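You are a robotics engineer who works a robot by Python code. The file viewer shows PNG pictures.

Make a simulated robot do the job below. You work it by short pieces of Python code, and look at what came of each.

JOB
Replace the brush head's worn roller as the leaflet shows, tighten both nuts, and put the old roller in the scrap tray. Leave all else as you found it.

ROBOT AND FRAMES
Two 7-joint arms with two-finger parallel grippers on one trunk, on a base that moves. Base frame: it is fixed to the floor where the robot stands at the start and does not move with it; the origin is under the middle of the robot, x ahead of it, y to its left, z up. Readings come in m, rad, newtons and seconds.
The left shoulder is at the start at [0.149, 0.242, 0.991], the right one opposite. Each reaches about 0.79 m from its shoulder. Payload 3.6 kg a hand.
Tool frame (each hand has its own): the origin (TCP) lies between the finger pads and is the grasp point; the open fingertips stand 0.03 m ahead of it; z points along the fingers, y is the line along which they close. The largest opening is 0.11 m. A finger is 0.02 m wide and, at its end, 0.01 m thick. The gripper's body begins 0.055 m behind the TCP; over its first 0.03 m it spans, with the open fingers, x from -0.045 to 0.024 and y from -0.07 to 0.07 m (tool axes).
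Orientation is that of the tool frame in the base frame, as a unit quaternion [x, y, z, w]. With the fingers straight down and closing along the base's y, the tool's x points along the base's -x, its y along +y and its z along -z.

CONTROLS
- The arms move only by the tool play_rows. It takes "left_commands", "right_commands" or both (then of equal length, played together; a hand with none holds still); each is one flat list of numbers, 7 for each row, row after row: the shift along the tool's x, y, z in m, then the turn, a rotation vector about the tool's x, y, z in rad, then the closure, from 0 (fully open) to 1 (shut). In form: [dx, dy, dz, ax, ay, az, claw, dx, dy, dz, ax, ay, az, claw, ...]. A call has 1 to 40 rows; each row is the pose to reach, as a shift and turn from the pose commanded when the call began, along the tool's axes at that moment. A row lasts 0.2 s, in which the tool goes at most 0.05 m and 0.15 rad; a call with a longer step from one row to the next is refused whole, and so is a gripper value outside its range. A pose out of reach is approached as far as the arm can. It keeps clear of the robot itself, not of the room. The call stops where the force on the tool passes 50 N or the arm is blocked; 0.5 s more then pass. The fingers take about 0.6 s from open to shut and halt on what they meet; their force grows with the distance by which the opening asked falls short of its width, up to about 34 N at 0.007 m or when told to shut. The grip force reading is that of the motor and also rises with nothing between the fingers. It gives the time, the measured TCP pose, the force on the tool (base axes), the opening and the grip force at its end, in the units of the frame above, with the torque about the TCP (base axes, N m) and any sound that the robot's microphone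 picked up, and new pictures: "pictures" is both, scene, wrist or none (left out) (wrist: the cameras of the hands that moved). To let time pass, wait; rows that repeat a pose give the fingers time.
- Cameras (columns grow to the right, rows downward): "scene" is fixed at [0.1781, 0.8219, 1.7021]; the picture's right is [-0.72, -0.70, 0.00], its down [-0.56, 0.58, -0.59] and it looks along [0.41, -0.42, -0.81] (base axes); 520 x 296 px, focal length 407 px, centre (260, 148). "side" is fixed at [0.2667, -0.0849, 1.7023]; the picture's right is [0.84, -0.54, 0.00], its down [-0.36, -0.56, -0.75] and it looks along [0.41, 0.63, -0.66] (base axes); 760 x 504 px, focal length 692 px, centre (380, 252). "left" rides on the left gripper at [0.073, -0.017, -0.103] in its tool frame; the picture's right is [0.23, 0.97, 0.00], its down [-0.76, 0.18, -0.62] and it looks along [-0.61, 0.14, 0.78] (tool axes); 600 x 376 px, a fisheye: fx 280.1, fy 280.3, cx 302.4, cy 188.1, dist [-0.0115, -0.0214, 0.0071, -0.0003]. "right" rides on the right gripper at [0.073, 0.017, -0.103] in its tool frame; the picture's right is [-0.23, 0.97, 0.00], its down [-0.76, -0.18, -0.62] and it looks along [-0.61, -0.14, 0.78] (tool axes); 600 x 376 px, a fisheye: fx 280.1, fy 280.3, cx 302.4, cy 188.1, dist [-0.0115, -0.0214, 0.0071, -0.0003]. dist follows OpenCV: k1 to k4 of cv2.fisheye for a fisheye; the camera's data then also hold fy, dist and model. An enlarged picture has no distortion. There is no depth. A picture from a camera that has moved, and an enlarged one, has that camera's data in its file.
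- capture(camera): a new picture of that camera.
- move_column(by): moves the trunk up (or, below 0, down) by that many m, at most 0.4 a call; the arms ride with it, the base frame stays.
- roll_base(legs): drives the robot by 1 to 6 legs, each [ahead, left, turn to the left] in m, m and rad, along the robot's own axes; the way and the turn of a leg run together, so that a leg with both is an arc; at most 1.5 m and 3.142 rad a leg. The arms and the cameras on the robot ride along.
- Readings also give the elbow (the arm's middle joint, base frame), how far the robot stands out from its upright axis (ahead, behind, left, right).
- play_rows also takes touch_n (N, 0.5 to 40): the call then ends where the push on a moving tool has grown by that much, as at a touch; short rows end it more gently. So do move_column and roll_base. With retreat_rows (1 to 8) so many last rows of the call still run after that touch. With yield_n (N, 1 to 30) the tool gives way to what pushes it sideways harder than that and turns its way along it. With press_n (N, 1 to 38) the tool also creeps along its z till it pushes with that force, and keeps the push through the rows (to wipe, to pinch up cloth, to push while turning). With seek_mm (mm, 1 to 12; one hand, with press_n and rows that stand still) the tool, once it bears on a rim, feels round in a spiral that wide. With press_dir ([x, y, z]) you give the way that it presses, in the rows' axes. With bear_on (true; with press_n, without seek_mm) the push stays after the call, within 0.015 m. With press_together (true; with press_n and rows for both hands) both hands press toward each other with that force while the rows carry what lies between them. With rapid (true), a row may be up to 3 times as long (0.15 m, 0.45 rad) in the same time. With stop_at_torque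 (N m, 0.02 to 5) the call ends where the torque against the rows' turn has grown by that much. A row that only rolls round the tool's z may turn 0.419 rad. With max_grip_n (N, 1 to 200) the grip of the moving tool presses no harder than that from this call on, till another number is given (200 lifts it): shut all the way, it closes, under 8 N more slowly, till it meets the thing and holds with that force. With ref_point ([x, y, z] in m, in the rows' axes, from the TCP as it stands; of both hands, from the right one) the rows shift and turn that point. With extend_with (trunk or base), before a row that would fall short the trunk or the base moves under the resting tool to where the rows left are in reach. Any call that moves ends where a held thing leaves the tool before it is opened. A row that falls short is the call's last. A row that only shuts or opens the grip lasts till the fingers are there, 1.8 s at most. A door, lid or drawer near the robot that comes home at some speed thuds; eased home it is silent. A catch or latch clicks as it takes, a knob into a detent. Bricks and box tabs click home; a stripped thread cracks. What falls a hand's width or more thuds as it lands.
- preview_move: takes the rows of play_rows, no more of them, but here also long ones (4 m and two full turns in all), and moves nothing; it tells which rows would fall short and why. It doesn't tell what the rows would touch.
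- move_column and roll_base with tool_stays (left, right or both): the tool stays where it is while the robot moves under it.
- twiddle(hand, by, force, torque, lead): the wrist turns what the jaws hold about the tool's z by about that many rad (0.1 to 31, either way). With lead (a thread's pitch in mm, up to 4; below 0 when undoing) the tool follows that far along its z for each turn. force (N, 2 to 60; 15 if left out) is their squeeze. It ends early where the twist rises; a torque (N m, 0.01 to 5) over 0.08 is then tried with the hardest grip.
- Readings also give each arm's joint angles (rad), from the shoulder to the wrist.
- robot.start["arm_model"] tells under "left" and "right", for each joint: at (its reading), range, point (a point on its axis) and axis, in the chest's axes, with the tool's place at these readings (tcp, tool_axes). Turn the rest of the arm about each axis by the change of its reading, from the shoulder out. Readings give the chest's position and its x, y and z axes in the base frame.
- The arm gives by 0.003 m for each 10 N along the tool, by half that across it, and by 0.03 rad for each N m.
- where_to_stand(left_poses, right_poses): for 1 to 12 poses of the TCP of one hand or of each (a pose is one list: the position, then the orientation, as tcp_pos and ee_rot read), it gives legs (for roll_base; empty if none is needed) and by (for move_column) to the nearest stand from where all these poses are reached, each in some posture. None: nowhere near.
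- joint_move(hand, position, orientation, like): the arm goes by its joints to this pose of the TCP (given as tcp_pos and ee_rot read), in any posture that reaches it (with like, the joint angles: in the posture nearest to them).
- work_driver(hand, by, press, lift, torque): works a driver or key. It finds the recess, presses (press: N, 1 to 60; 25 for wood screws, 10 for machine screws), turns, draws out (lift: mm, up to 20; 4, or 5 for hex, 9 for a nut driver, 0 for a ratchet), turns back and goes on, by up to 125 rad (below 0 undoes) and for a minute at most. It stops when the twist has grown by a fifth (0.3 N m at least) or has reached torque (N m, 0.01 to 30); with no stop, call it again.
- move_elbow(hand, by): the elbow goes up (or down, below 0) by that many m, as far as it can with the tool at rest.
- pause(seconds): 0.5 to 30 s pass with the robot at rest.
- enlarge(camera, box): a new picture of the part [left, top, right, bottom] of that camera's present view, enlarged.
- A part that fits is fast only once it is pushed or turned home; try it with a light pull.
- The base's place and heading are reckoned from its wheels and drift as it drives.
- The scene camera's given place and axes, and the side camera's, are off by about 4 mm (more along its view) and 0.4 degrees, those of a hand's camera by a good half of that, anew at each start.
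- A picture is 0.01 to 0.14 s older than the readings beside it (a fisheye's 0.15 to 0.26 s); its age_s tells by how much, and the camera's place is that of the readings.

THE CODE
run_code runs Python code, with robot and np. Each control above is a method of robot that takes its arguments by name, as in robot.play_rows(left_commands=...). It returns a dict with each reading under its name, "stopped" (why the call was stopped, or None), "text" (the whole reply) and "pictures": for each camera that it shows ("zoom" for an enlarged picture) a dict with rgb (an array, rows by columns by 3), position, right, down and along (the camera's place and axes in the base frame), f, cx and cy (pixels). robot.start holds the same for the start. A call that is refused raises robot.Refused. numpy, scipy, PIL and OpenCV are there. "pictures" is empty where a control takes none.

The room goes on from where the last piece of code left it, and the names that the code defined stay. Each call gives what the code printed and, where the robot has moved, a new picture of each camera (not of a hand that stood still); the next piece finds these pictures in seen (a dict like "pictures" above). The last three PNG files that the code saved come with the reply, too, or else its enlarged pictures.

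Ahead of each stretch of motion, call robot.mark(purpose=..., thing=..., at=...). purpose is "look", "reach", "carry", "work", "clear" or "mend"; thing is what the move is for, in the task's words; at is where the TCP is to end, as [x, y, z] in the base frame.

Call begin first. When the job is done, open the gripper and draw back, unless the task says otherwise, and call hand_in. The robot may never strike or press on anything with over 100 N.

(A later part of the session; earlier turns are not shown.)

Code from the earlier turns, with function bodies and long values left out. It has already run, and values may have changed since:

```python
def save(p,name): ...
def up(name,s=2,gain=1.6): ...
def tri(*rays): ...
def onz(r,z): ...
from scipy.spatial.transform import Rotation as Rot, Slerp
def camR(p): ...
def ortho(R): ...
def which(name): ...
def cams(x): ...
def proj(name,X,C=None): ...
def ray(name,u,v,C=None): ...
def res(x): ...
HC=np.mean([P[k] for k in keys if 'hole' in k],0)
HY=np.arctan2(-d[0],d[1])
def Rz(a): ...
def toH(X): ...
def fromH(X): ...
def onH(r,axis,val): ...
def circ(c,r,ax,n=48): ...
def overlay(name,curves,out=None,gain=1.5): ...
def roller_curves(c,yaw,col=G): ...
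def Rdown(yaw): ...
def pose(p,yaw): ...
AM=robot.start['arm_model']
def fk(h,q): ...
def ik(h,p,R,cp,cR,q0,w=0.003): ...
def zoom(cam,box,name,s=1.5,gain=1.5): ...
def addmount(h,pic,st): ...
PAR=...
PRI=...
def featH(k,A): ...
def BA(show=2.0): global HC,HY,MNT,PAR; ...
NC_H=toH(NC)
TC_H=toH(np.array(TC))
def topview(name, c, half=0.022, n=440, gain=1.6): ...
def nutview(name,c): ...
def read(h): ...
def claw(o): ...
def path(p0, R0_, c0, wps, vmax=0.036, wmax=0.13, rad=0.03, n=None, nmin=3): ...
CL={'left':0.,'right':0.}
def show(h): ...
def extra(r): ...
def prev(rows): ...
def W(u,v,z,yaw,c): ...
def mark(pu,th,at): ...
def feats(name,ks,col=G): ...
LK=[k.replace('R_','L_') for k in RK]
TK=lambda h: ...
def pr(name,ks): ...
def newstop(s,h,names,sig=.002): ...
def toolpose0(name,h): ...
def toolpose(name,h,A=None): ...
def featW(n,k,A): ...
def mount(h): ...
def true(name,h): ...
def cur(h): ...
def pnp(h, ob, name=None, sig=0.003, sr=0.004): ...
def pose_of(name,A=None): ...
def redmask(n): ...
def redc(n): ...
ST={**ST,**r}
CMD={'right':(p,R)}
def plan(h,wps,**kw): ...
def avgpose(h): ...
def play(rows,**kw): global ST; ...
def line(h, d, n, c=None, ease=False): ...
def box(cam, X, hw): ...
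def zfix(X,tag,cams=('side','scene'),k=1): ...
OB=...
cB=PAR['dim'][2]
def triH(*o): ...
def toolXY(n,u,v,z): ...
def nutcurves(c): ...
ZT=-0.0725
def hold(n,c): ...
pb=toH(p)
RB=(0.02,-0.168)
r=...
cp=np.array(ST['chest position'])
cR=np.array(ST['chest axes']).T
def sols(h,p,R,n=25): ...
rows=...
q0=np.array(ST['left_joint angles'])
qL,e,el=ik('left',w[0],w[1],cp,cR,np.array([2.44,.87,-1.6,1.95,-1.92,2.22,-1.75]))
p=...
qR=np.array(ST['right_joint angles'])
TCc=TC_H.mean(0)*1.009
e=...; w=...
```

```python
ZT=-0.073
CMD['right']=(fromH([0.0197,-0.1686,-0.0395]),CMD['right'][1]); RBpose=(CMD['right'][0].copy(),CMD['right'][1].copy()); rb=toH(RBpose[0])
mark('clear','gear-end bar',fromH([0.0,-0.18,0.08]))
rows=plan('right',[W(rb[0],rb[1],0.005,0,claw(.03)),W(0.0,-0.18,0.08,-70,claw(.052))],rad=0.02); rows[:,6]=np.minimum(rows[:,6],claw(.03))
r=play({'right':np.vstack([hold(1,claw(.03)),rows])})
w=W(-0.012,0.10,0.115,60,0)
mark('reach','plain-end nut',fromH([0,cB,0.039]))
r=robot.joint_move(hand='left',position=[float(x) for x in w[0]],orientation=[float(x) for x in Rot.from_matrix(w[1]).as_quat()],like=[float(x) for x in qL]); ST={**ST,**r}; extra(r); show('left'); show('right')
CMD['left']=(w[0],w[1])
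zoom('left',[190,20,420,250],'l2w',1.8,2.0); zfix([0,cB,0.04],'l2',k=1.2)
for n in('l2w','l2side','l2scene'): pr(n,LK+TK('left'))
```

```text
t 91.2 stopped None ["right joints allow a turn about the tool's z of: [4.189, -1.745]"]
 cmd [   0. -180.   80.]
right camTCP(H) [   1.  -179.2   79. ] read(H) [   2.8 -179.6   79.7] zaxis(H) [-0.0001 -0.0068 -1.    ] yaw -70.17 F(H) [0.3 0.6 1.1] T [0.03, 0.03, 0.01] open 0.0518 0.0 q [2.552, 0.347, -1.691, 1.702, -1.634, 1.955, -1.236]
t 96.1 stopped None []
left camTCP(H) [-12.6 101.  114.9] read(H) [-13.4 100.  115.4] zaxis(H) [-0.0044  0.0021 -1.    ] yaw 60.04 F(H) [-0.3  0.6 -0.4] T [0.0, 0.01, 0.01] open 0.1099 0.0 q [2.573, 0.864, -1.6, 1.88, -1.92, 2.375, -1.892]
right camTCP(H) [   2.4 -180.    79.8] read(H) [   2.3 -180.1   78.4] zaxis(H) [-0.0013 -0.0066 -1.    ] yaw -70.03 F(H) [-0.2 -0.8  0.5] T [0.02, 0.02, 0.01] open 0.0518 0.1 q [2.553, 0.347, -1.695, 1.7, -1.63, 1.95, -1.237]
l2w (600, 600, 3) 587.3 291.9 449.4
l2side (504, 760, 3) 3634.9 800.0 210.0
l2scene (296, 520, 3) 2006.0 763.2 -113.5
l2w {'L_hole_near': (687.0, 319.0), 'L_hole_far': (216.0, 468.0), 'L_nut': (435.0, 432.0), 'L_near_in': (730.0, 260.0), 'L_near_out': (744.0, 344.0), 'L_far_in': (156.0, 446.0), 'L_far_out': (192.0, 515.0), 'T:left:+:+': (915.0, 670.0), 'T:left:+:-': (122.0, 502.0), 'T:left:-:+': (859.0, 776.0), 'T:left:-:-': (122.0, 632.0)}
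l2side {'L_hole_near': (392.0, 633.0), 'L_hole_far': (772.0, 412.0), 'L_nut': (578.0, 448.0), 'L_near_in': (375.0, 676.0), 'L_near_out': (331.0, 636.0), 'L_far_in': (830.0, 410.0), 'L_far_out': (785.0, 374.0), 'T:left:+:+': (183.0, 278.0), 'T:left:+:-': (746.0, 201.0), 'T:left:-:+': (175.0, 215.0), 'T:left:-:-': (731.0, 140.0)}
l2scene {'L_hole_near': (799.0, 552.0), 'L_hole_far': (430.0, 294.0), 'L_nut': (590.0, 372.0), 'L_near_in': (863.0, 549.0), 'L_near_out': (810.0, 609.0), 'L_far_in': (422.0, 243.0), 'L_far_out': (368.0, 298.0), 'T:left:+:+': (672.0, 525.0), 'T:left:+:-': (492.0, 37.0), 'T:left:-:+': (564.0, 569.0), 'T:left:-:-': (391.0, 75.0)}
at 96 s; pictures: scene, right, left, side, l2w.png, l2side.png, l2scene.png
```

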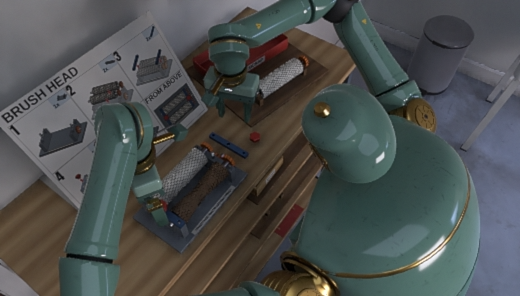

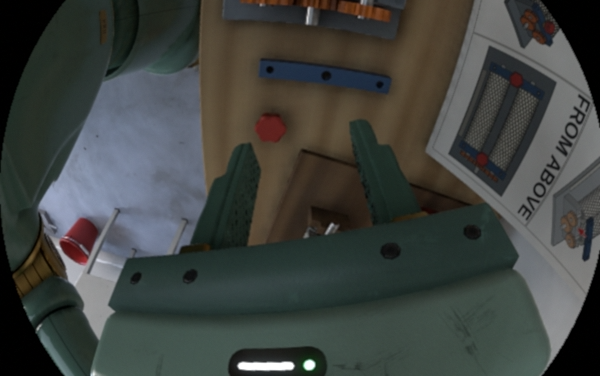

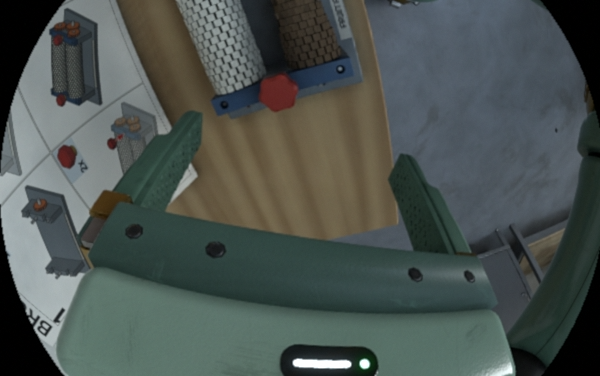

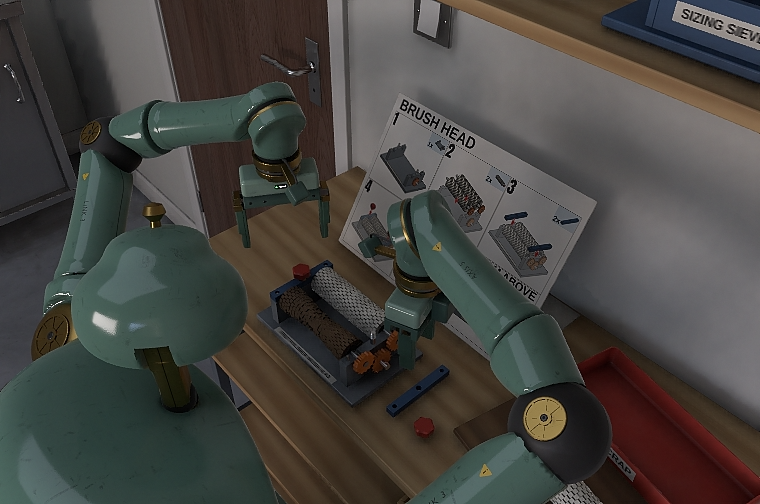

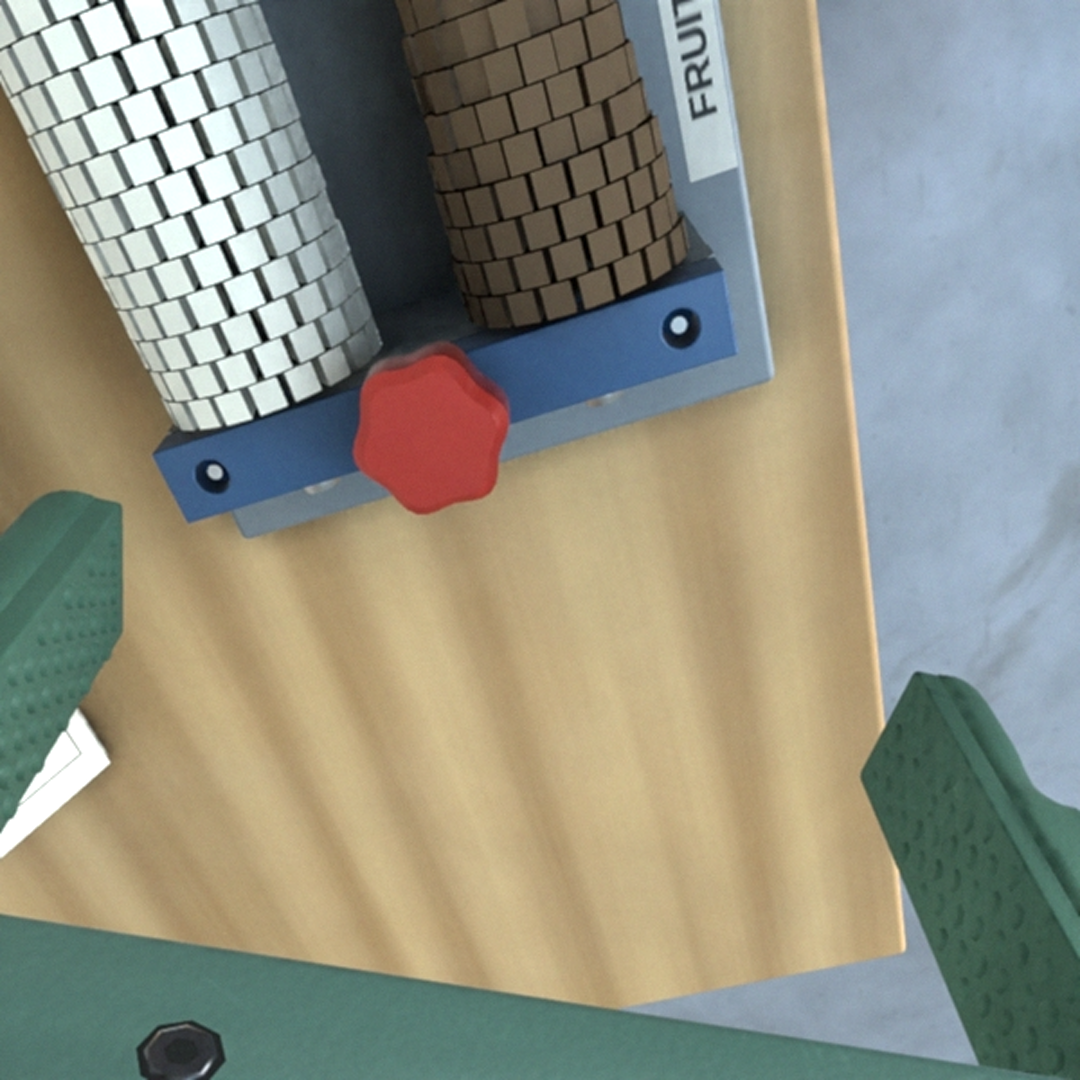

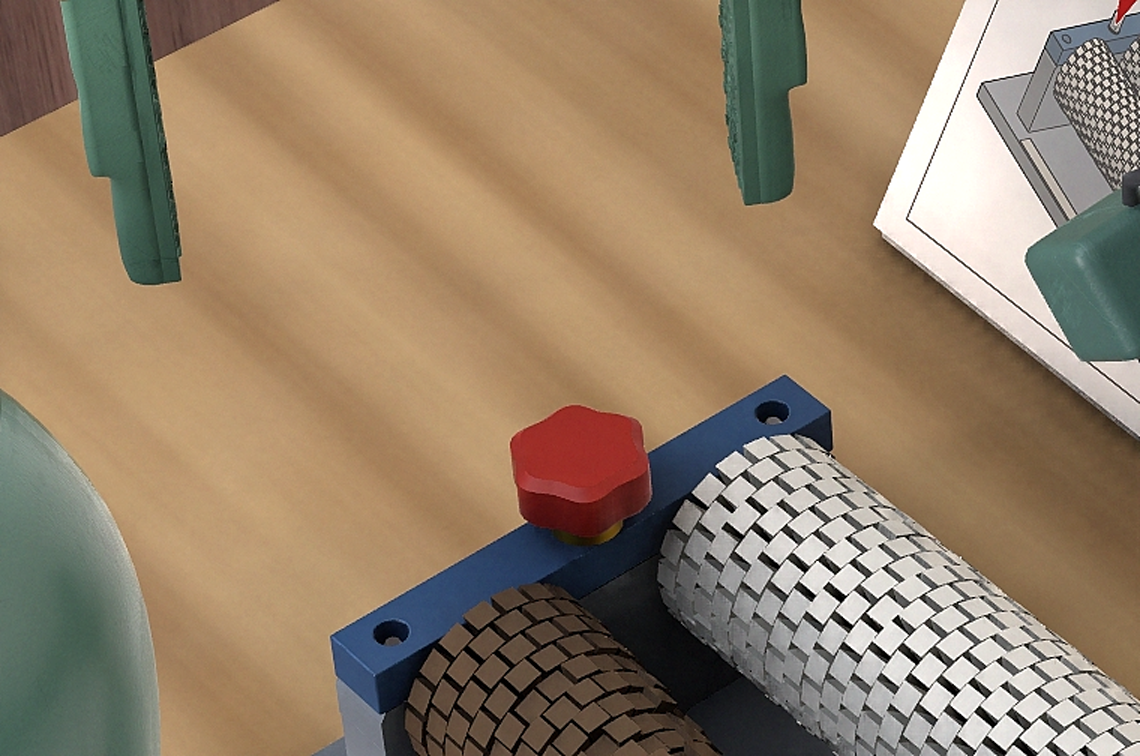

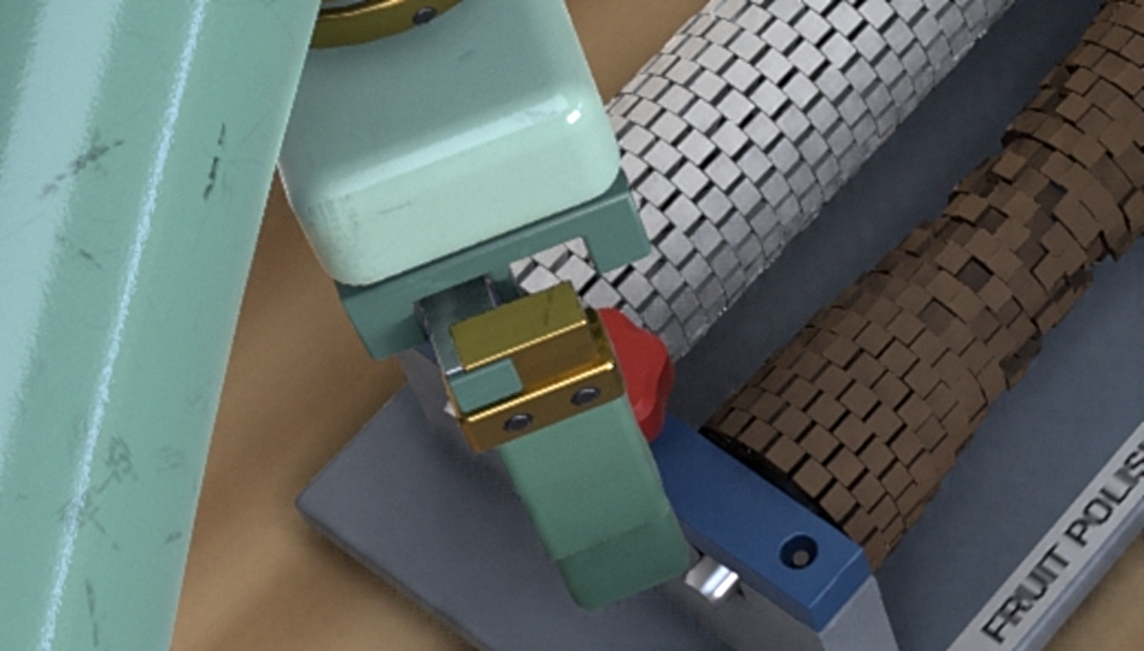

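```python
HC_old,HY_old=HC.copy(),HY
newstop('sl2','left',['l2w','l2side','l2scene'])
OB+=[('l2w','L_hole_near',682,328,1.5),('l2w','L_hole_far',212,476,1.5),('l2w','L_near_in',724,269,2),('l2w','L_near_out',738,353,2),('l2w','L_far_in',153,454,2),('l2w','L_far_out',189,523,2),('l2w','L_nut',431,439,2),
('l2w','T:left:+:+',916,670,2),('l2w','T:left:-:+',859,777,2),('l2w','T:left:+:-',122,503,2),('l2w','T:left:-:-',123,633,2),
('l2side','T:left:+:+',182,281,1.5),('l2side','T:left:+:-',744,205,1.5),('l2side','L_hole_near',391,632,1),('l2side','L_hole_far',772,412,1)]
PRI['head']=(PAR['head'].copy(),[1e-5]*4)
BA(); p,R=true('l2w','left'); cB=PAR['dim'][2]
CMD['left']=(p,R)
rows=plan('left',[W(0,cB,0.072,60,claw(.04)),W(0,cB,0.040,60,claw(.038))],vmax=0.02,rad=0.012); prev({'left':rows})
r=play({'left':rows})
import time; time.sleep(.5)
zoom('left',[190,20,420,250],'l3w',1.8,1.6); zfix([0,cB,0.015],'l3')
for n in('l3w','l3side','l3scene'): pr(n,LK+TK('left'))
```

```text
head [626.5 604.1 913.7 163. ] +- [0. 0. 0. 0.]
dim [49.8 59.5 87.8  7.7 11.7 60.9 20.5] +- [0.2 0.2 0.3 0.1 0.4 0.3 0.3]
tip [ 9.7  0.7 29.9] +- [0.1 0.1 0.4]
scene [-0.2 10.3  3.6  2.9  4.1  2.4] +- [2.1 2.2 2.6 2.1 2.1 1.2]
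side [ 7.8  9.7 -2.7  0.8  2.2  1.9] +- [1.8 2.3 2.5 1.4 1.4 0.9]
left [ 0.2 -1.5  0.3  1.4  0.1  1.2] +- [0.6 0.6 0.5 3.5 3.3 1.6]
right [-0.6 -1.4  0.6  3.   1.2  2.6] +- [0.4 0.5 0.5 2.6 2.4 1.6]
s1 [-0.4 -1.3  0.9  2.2  0.5  1.1] +- [0.5 0.5 0.7 2.8 2.8 2. ]
s2 [-0.4  0.6 -0.3  0.3  1.  -1.1] +- [0.3 0.4 0.5 4.4 3.7 2.7]
s5 [ 0.3 -0.4 -0.4 -2.7  1.  -0.6] +- [0.2 0.3 0.5 2.7 3.1 1.9]
R_stud [ -0.  -87.7  12.3] +- [0.3 0.3 0.3]
L_stud [ 0.  87.7 12.3] +- [0.3 0.3 0.3]
sl2 [-0.9 -1.1 -0.2 -1.3  1.3  0.8] +- [0.4 0.6 0.7 3.9 3.1 2.7]
('scL', 'L_near_out', 659, 469, 2) [-1.6 -4.3]
('scL', 'L_near_in', 708, 415, 2) [-2.5 -4.9]
rms 0.5559175988810261
true left [-13.7 100.1 114.7] tip [-13.9 100.1  84.7] z [-0.0059  0.001  -1.    ] yaw 60.09
every row is in reach
t 97.8 stopped None ["left joints allow a turn about the tool's z of: [1.222, -5.061]"]
 cmd [ 0.  87.8 40. ]
left camTCP(H) [ 3.1 88.6 39.8] read(H) [ 2.4 87.2 40.3] zaxis(H) [ 0.0048 -0.0034 -1.    ] yaw 59.72 F(H) [ 0.4 -0.1 -0.4] T [-0.01, 0.02, 0.01] open 0.0388 0.1 q [2.367, 0.883, -1.573, 1.99, -1.951, 2.173, -1.716]
l3w (600, 600, 3) 587.3 291.9 449.4
l3side (504, 760, 3) 4361.9 877.7 132.3
l3scene (296, 520, 3) 2407.2 852.0 -201.3
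l3w {'L_hole_near': (885.0, 514.0), 'L_hole_far': (241.0, 692.0), 'L_nut': (545.0, 681.0), 'L_near_in': (954.0, 441.0), 'L_near_out': (960.0, 545.0), 'L_far_in': (161.0, 667.0), 'L_far_out': (209.0, 746.0), 'T:left:+:+': (680.0, 620.0), 'T:left:+:-': (395.0, 560.0), 'T:left:-:+': (639.0, 733.0), 'T:left:-:-': (374.0, 682.0)}
l3side {'L_hole_near': (346.0, 580.0), 'L_hole_far': (803.0, 315.0), 'L_nut': (571.0, 358.0), 'L_near_in': (327.0, 631.0), 'L_near_out': (273.0, 583.0), 'L_far_in': (873.0, 312.0), 'L_far_out': (818.0, 269.0), 'T:left:+:+': (480.0, 451.0), 'T:left:+:-': (712.0, 417.0), 'T:left:-:+': (468.0, 376.0), 'T:left:-:-': (697.0, 342.0)}
l3scene {'L_hole_near': (819.0, 520.0), 'L_hole_far': (375.0, 210.0), 'L_nut': (568.0, 304.0), 'L_near_in': (895.0, 515.0), 'L_near_out': (832.0, 587.0), 'L_far_in': (366.0, 148.0), 'L_far_out': (301.0, 214.0), 'T:left:+:+': (665.0, 400.0), 'T:left:+:-': (594.0, 202.0), 'T:left:-:+': (549.0, 445.0), 'T:left:-:-': (480.0, 245.0)}
at 98 s; pictures: scene, left, side, l3w.png, l3side.png, l3scene.png
```

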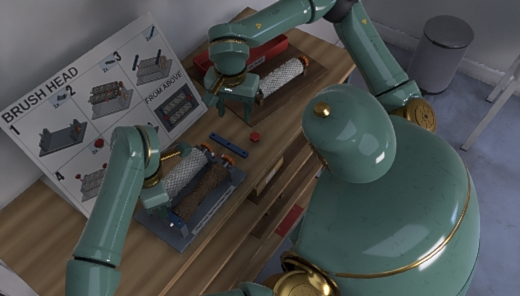

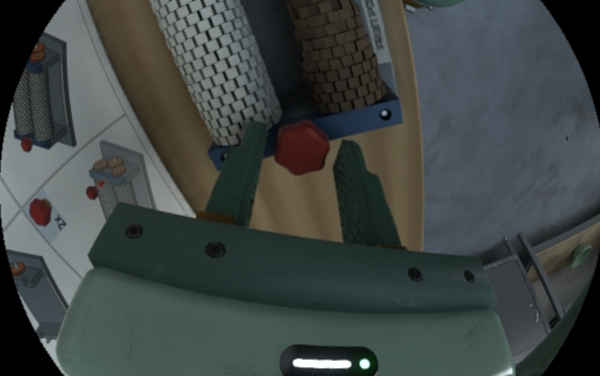

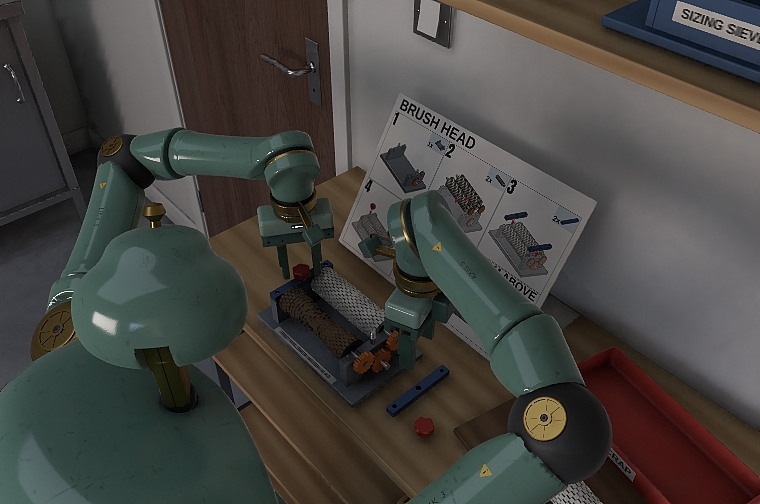

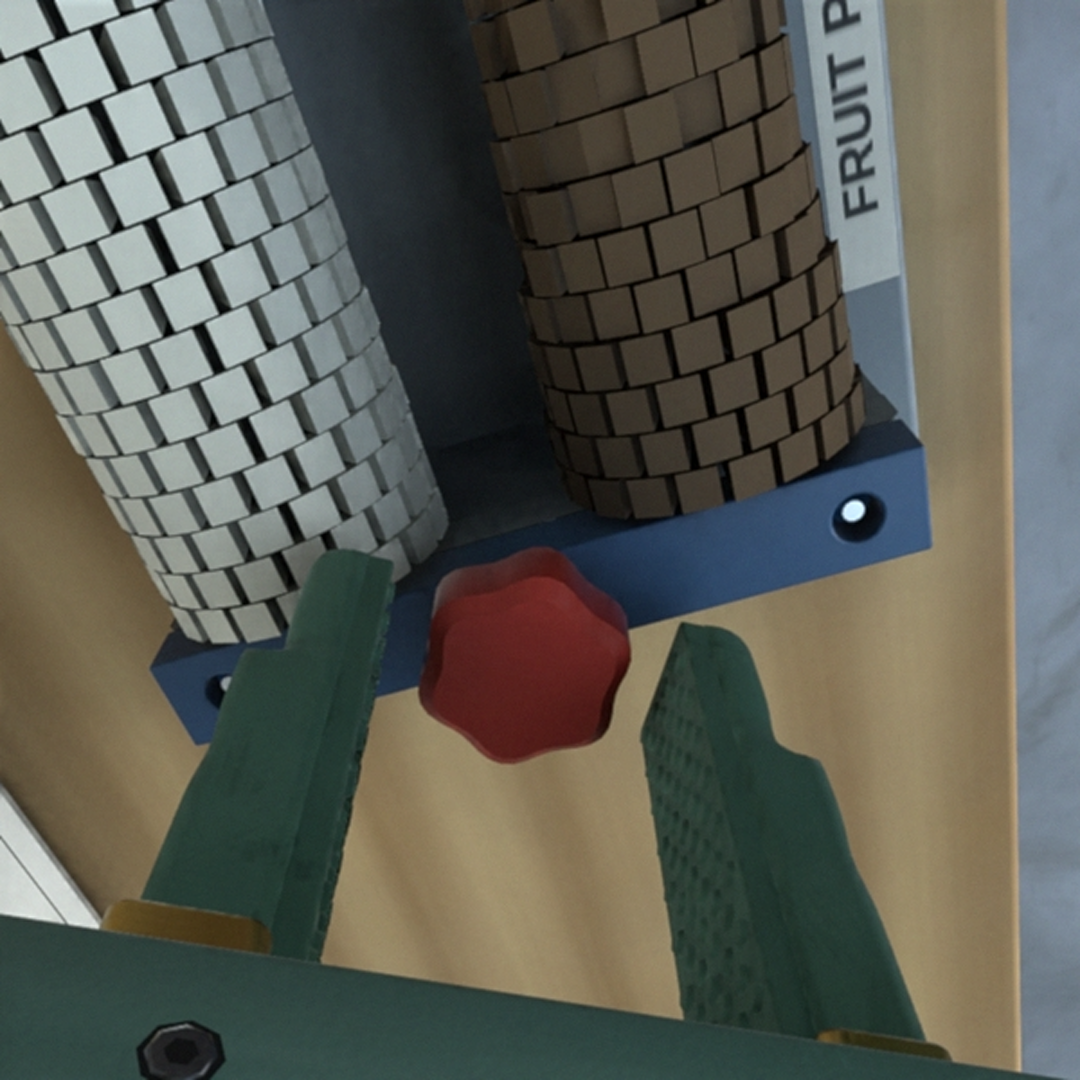

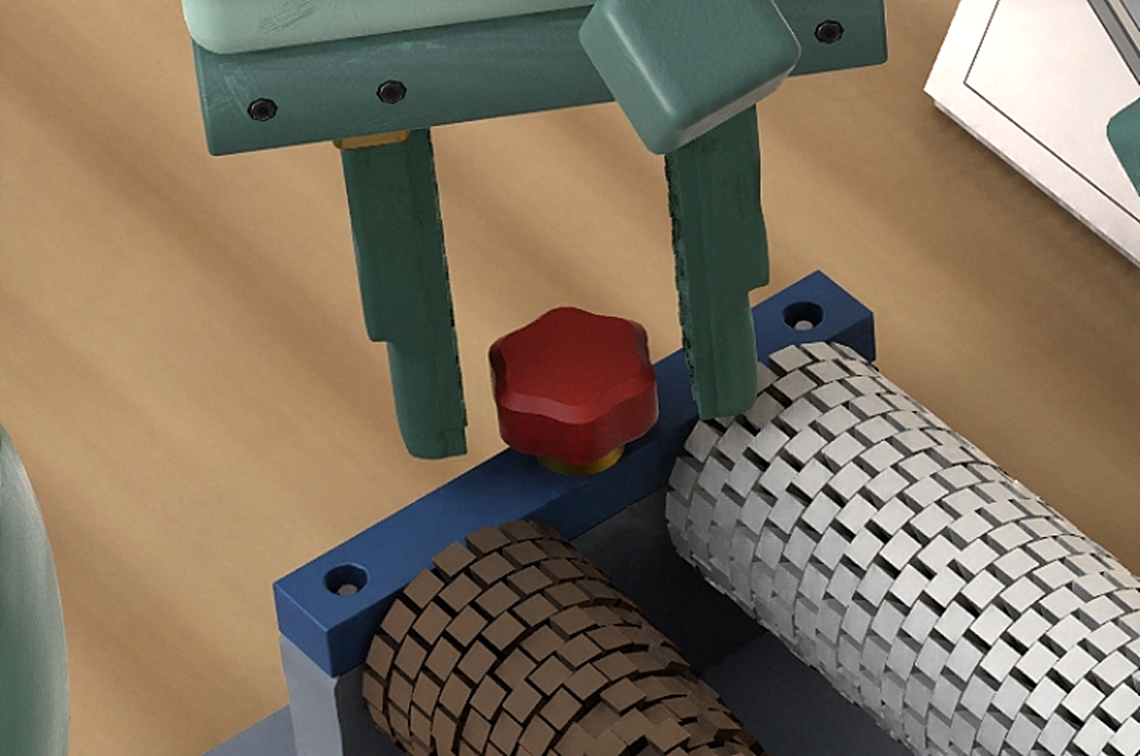

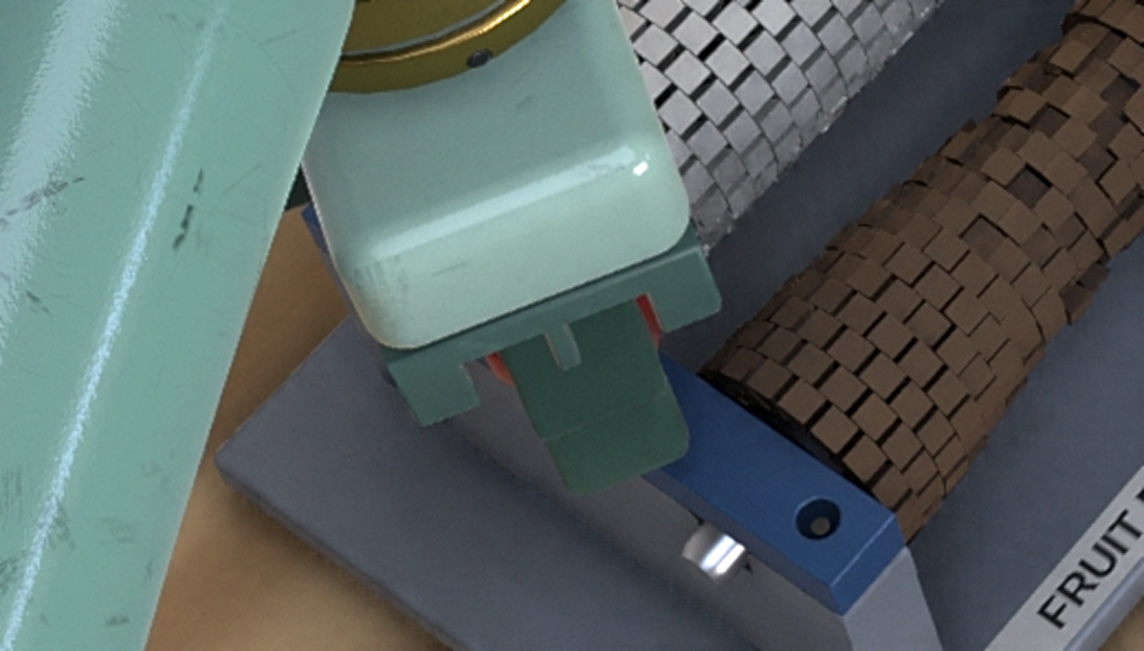

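```python
p,R=pnp('left',[('l3w','L_hole_near',859,518,1.5),('l3w','L_near_in',925,445,2),('l3w','L_near_out',932,547,2),('l3w','L_far_in',149,668,2),('l3w','L_far_out',195,745,2),('l3w','L_nut',524,681,2),('l3side','T:left:+:+',467,454,1.5),('l3side','T:left:+:-',699,420,1.5)])
assert np.linalg.norm(toH(p)[:2]-[0,cB])<0.0015
mark('work','plain-end nut',fromH([0,cB,0.05]))
r=robot.twiddle(hand='left',by=-31,force=20,torque=1.0,lead=-1.5); ST={**ST,**r}; extra(r); show('left')
zoom('left',[190,20,420,250],'l4w',1.8,1.6); zfix([0,cB,0.015],'l4')
for n in('l4w','l4side','l4scene'): pr(n,LK+TK('left'))
```

```text
true left [-0.  88.1 41.3] tip [ 0.1 88.1 11.3] z [ 0.0042 -0.0005 -1.    ] yaw 59.67 corr [-3.  -1.   1.5  2.8  1.1 -0.9] maxres 2.2
t 152.5 stopped it has come off its thread and is still held ['fingers rolled: -26.704', 'strokes: 9', 'stopped: it has come off its thread and is still held']
left camTCP(H) [ 1.6 87.6 51. ] read(H) [ 1.5 87.2 51.8] zaxis(H) [ 0.0022  0.0048 -1.    ] yaw -26.95 F(H) [-0.2  0.  -0.6] T [0.0, -0.02, -0.05] open 0.0293 19.1 q [2.101, 0.831, -1.206, 1.967, -2.33, 2.594, 2.829]
l4w (600, 600, 3) 587.3 291.9 449.4
l4side (504, 760, 3) 4361.9 877.7 132.3
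l4scene (296, 520, 3) 2407.2 852.0 -201.3
l4w {'L_hole_near': (427.0, 228.0), 'L_hole_far': (586.0, 814.0), 'L_nut': (522.0, 639.0), 'L_near_in': (344.0, 160.0), 'L_near_out': (465.0, 124.0), 'L_far_in': (557.0, 860.0), 'L_far_out': (637.0, 845.0), 'T:left:+:+': (647.0, 614.0), 'T:left:+:-': (430.0, 567.0), 'T:left:-:+': (609.0, 727.0), 'T:left:-:-': (407.0, 688.0)}
l4side {'L_hole_near': (346.0, 580.0), 'L_hole_far': (803.0, 315.0), 'L_nut': (571.0, 358.0), 'L_near_in': (327.0, 631.0), 'L_near_out': (273.0, 583.0), 'L_far_in': (873.0, 312.0), 'L_far_out': (818.0, 269.0), 'T:left:+:+': (507.0, 301.0), 'T:left:+:-': (538.0, 419.0), 'T:left:-:+': (618.0, 281.0), 'T:left:-:-': (651.0, 398.0)}
l4scene {'L_hole_near': (819.0, 520.0), 'L_hole_far': (375.0, 210.0), 'L_nut': (568.0, 304.0), 'L_near_in': (895.0, 515.0), 'L_near_out': (832.0, 587.0), 'L_far_in': (366.0, 148.0), 'L_far_out': (301.0, 214.0), 'T:left:+:+': (491.0, 381.0), 'T:left:+:-': (671.0, 301.0), 'T:left:-:+': (451.0, 286.0), 'T:left:-:-': (629.0, 208.0)}
at 153 s; pictures: scene, left, side, l4w.png, l4side.png, l4scene.png
```

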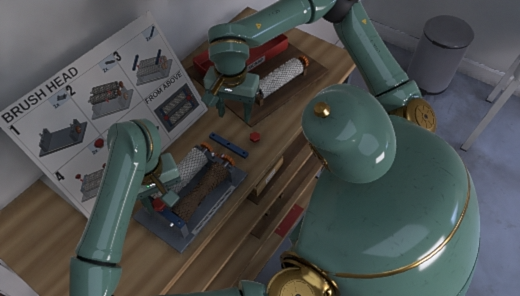

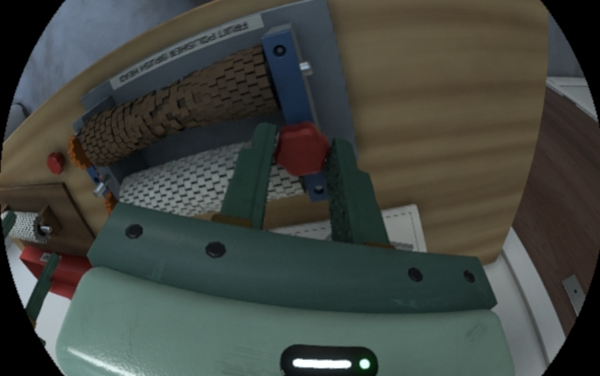

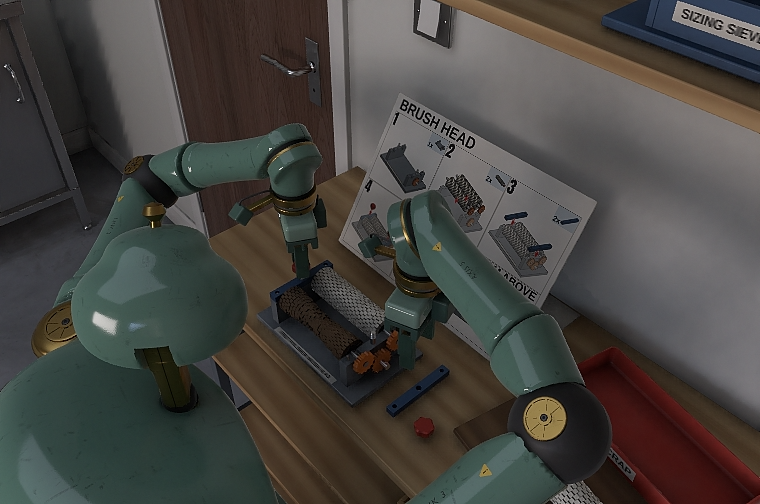

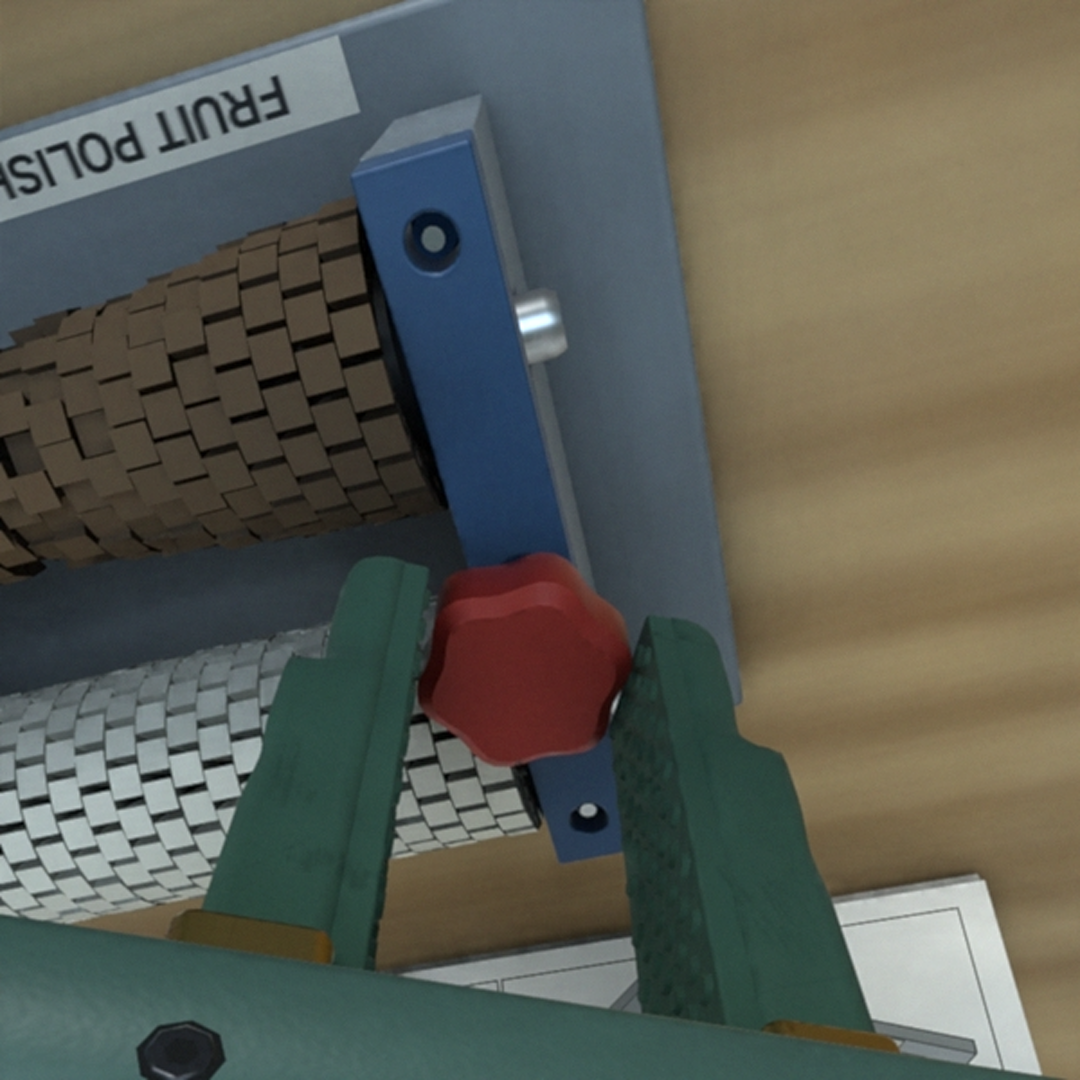

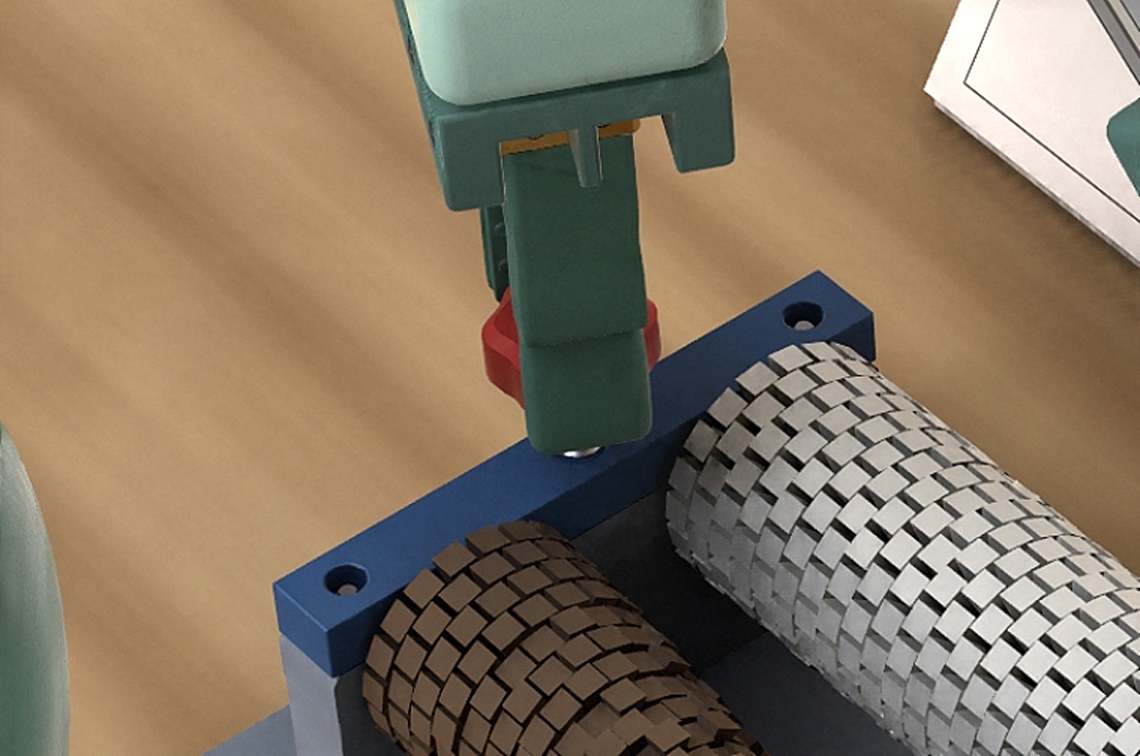

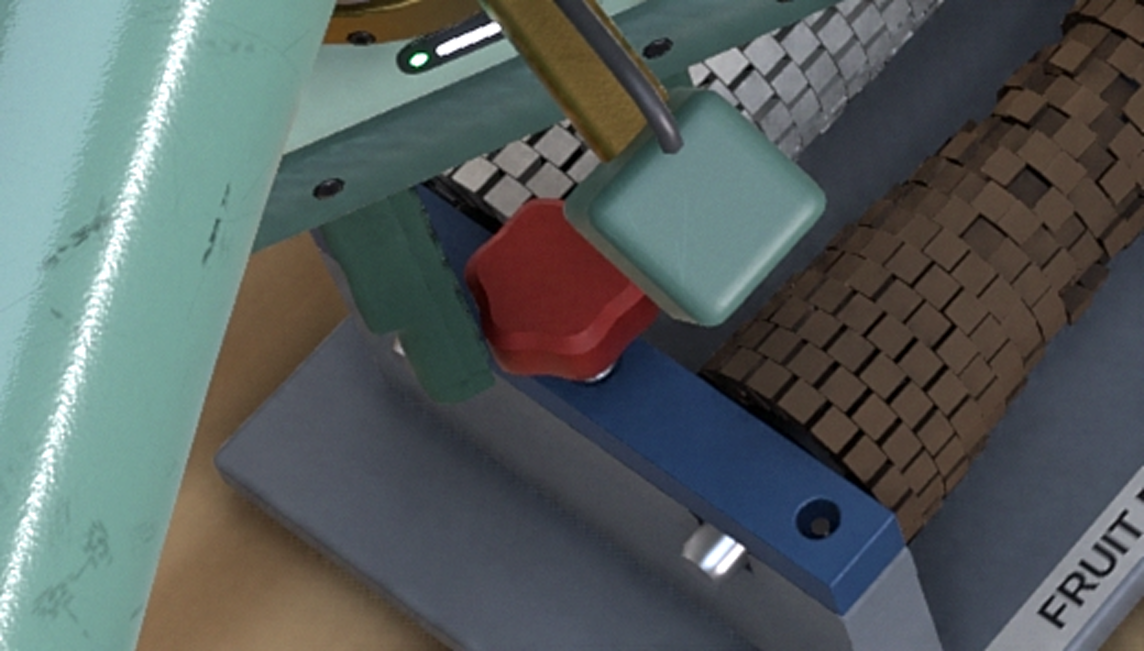

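```python
p,R=pnp('left',[('l4w','L_hole_near',432,242,1.5),('l4w','L_hole_far',589,817,1.5),('l4w','L_near_in',350,176,2),('l4w','L_near_out',470,140,2),('l4w','L_far_in',560,863,2),('l4w','L_post_bot_out',482,94,3),('l4side','T:left:+:+',500,301,2),('l4scene','T:left:+:+',496,386,2)])
CMD['left']=(p,R); CL['left']=1.0; pl=toH(p)
LN=(0.0,0.175)
rows=plan('left',[W(pl[0],pl[1],0.08,-30,1),W(LN[0],LN[1]-0.005,0.06,-100,1),W(*LN,-0.005,-120,1),W(*LN,-0.029,-120,1)],vmax=0.03,rad=0.02); print(len(rows)); prev({'left':rows})
mark('carry','plain-end nut',fromH([*LN,-0.033]))
r=play({'left':rows})
if not r['stopped']: r=play({'left':line('left',[0,0,-0.009],7)},touch_n=2.0)
zoom('left',[190,20,420,250],'l5w',1.6,1.6); zfix([*LN,-0.055],'l5')
for n in('l5w','l5side','l5scene'): pr(n,TK('left'))
```

```text
true left [-0.2 87.5 52.5] tip [-0.2 87.7 22.5] z [ 0.0004  0.0047 -1.    ] yaw -27.05 corr [-1.8 -0.3  1.5 -0.3  1.8 -1.8] maxres 0.9
18
every row is in reach
t 156.6 stopped None ["left joints allow a turn about the tool's z of: [4.363, -2.269]"]
 cmd [  0. 175. -29.]
left camTCP(H) [  0.9 175.  -29.8] read(H) [  0.6 174.2 -29.8] zaxis(H) [-0.0003 -0.001  -1.    ] yaw -119.48 F(H) [0.1 0.2 0. ] T [0.03, 0.0, -0.02] open 0.0288 33.2 q [2.143, 1.154, -1.522, 2.065, -2.138, 2.157, 1.234]
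t 157.9 stopped stopped in row 4 (left hand): the force on the tool changed by as much as was asked; the commanded pose now lies on the row's line, as far along as the tool got ["left joints allow a turn about the tool's z of: [4.363, -2.269]", "stopped in row 4 (left hand): the force on the tool changed by as much as was asked; the commanded pose now lies on the row's line, as far along as the tool got"]
 cmd [  0.  175.  -31.7]
left camTCP(H) [ -0.  174.7 -31.7] read(H) [  0.8 174.  -31.8] zaxis(H) [-0.0007 -0.0017 -1.    ] yaw -120.14 F(H) [-0.7 -0.6 -0.3] T [0.03, 0.02, 0.0] open 0.0288 33.2 q [2.136, 1.155, -1.522, 2.065, -2.138, 2.15, 1.229]
l5w (600, 600, 3) 587.3 291.9 449.4
l5side (504, 760, 3) 4361.9 1047.8 107.1
l5scene (296, 520, 3) 2407.2 976.3 -461.8
l5w {'T:left:+:+': (574.0, 545.0), 'T:left:+:-': (383.0, 505.0), 'T:left:-:+': (540.0, 646.0), 'T:left:-:-': (363.0, 612.0)}
l5side {'T:left:+:+': (659.0, 363.0), 'T:left:+:-': (499.0, 386.0), 'T:left:-:+': (670.0, 432.0), 'T:left:-:-': (508.0, 456.0)}
l5scene {'T:left:+:+': (501.0, 282.0), 'T:left:+:-': (548.0, 439.0), 'T:left:-:+': (613.0, 235.0), 'T:left:-:-': (662.0, 390.0)}
at 158 s; pictures: scene, left, side, l5w.png, l5side.png, l5scene.png
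```

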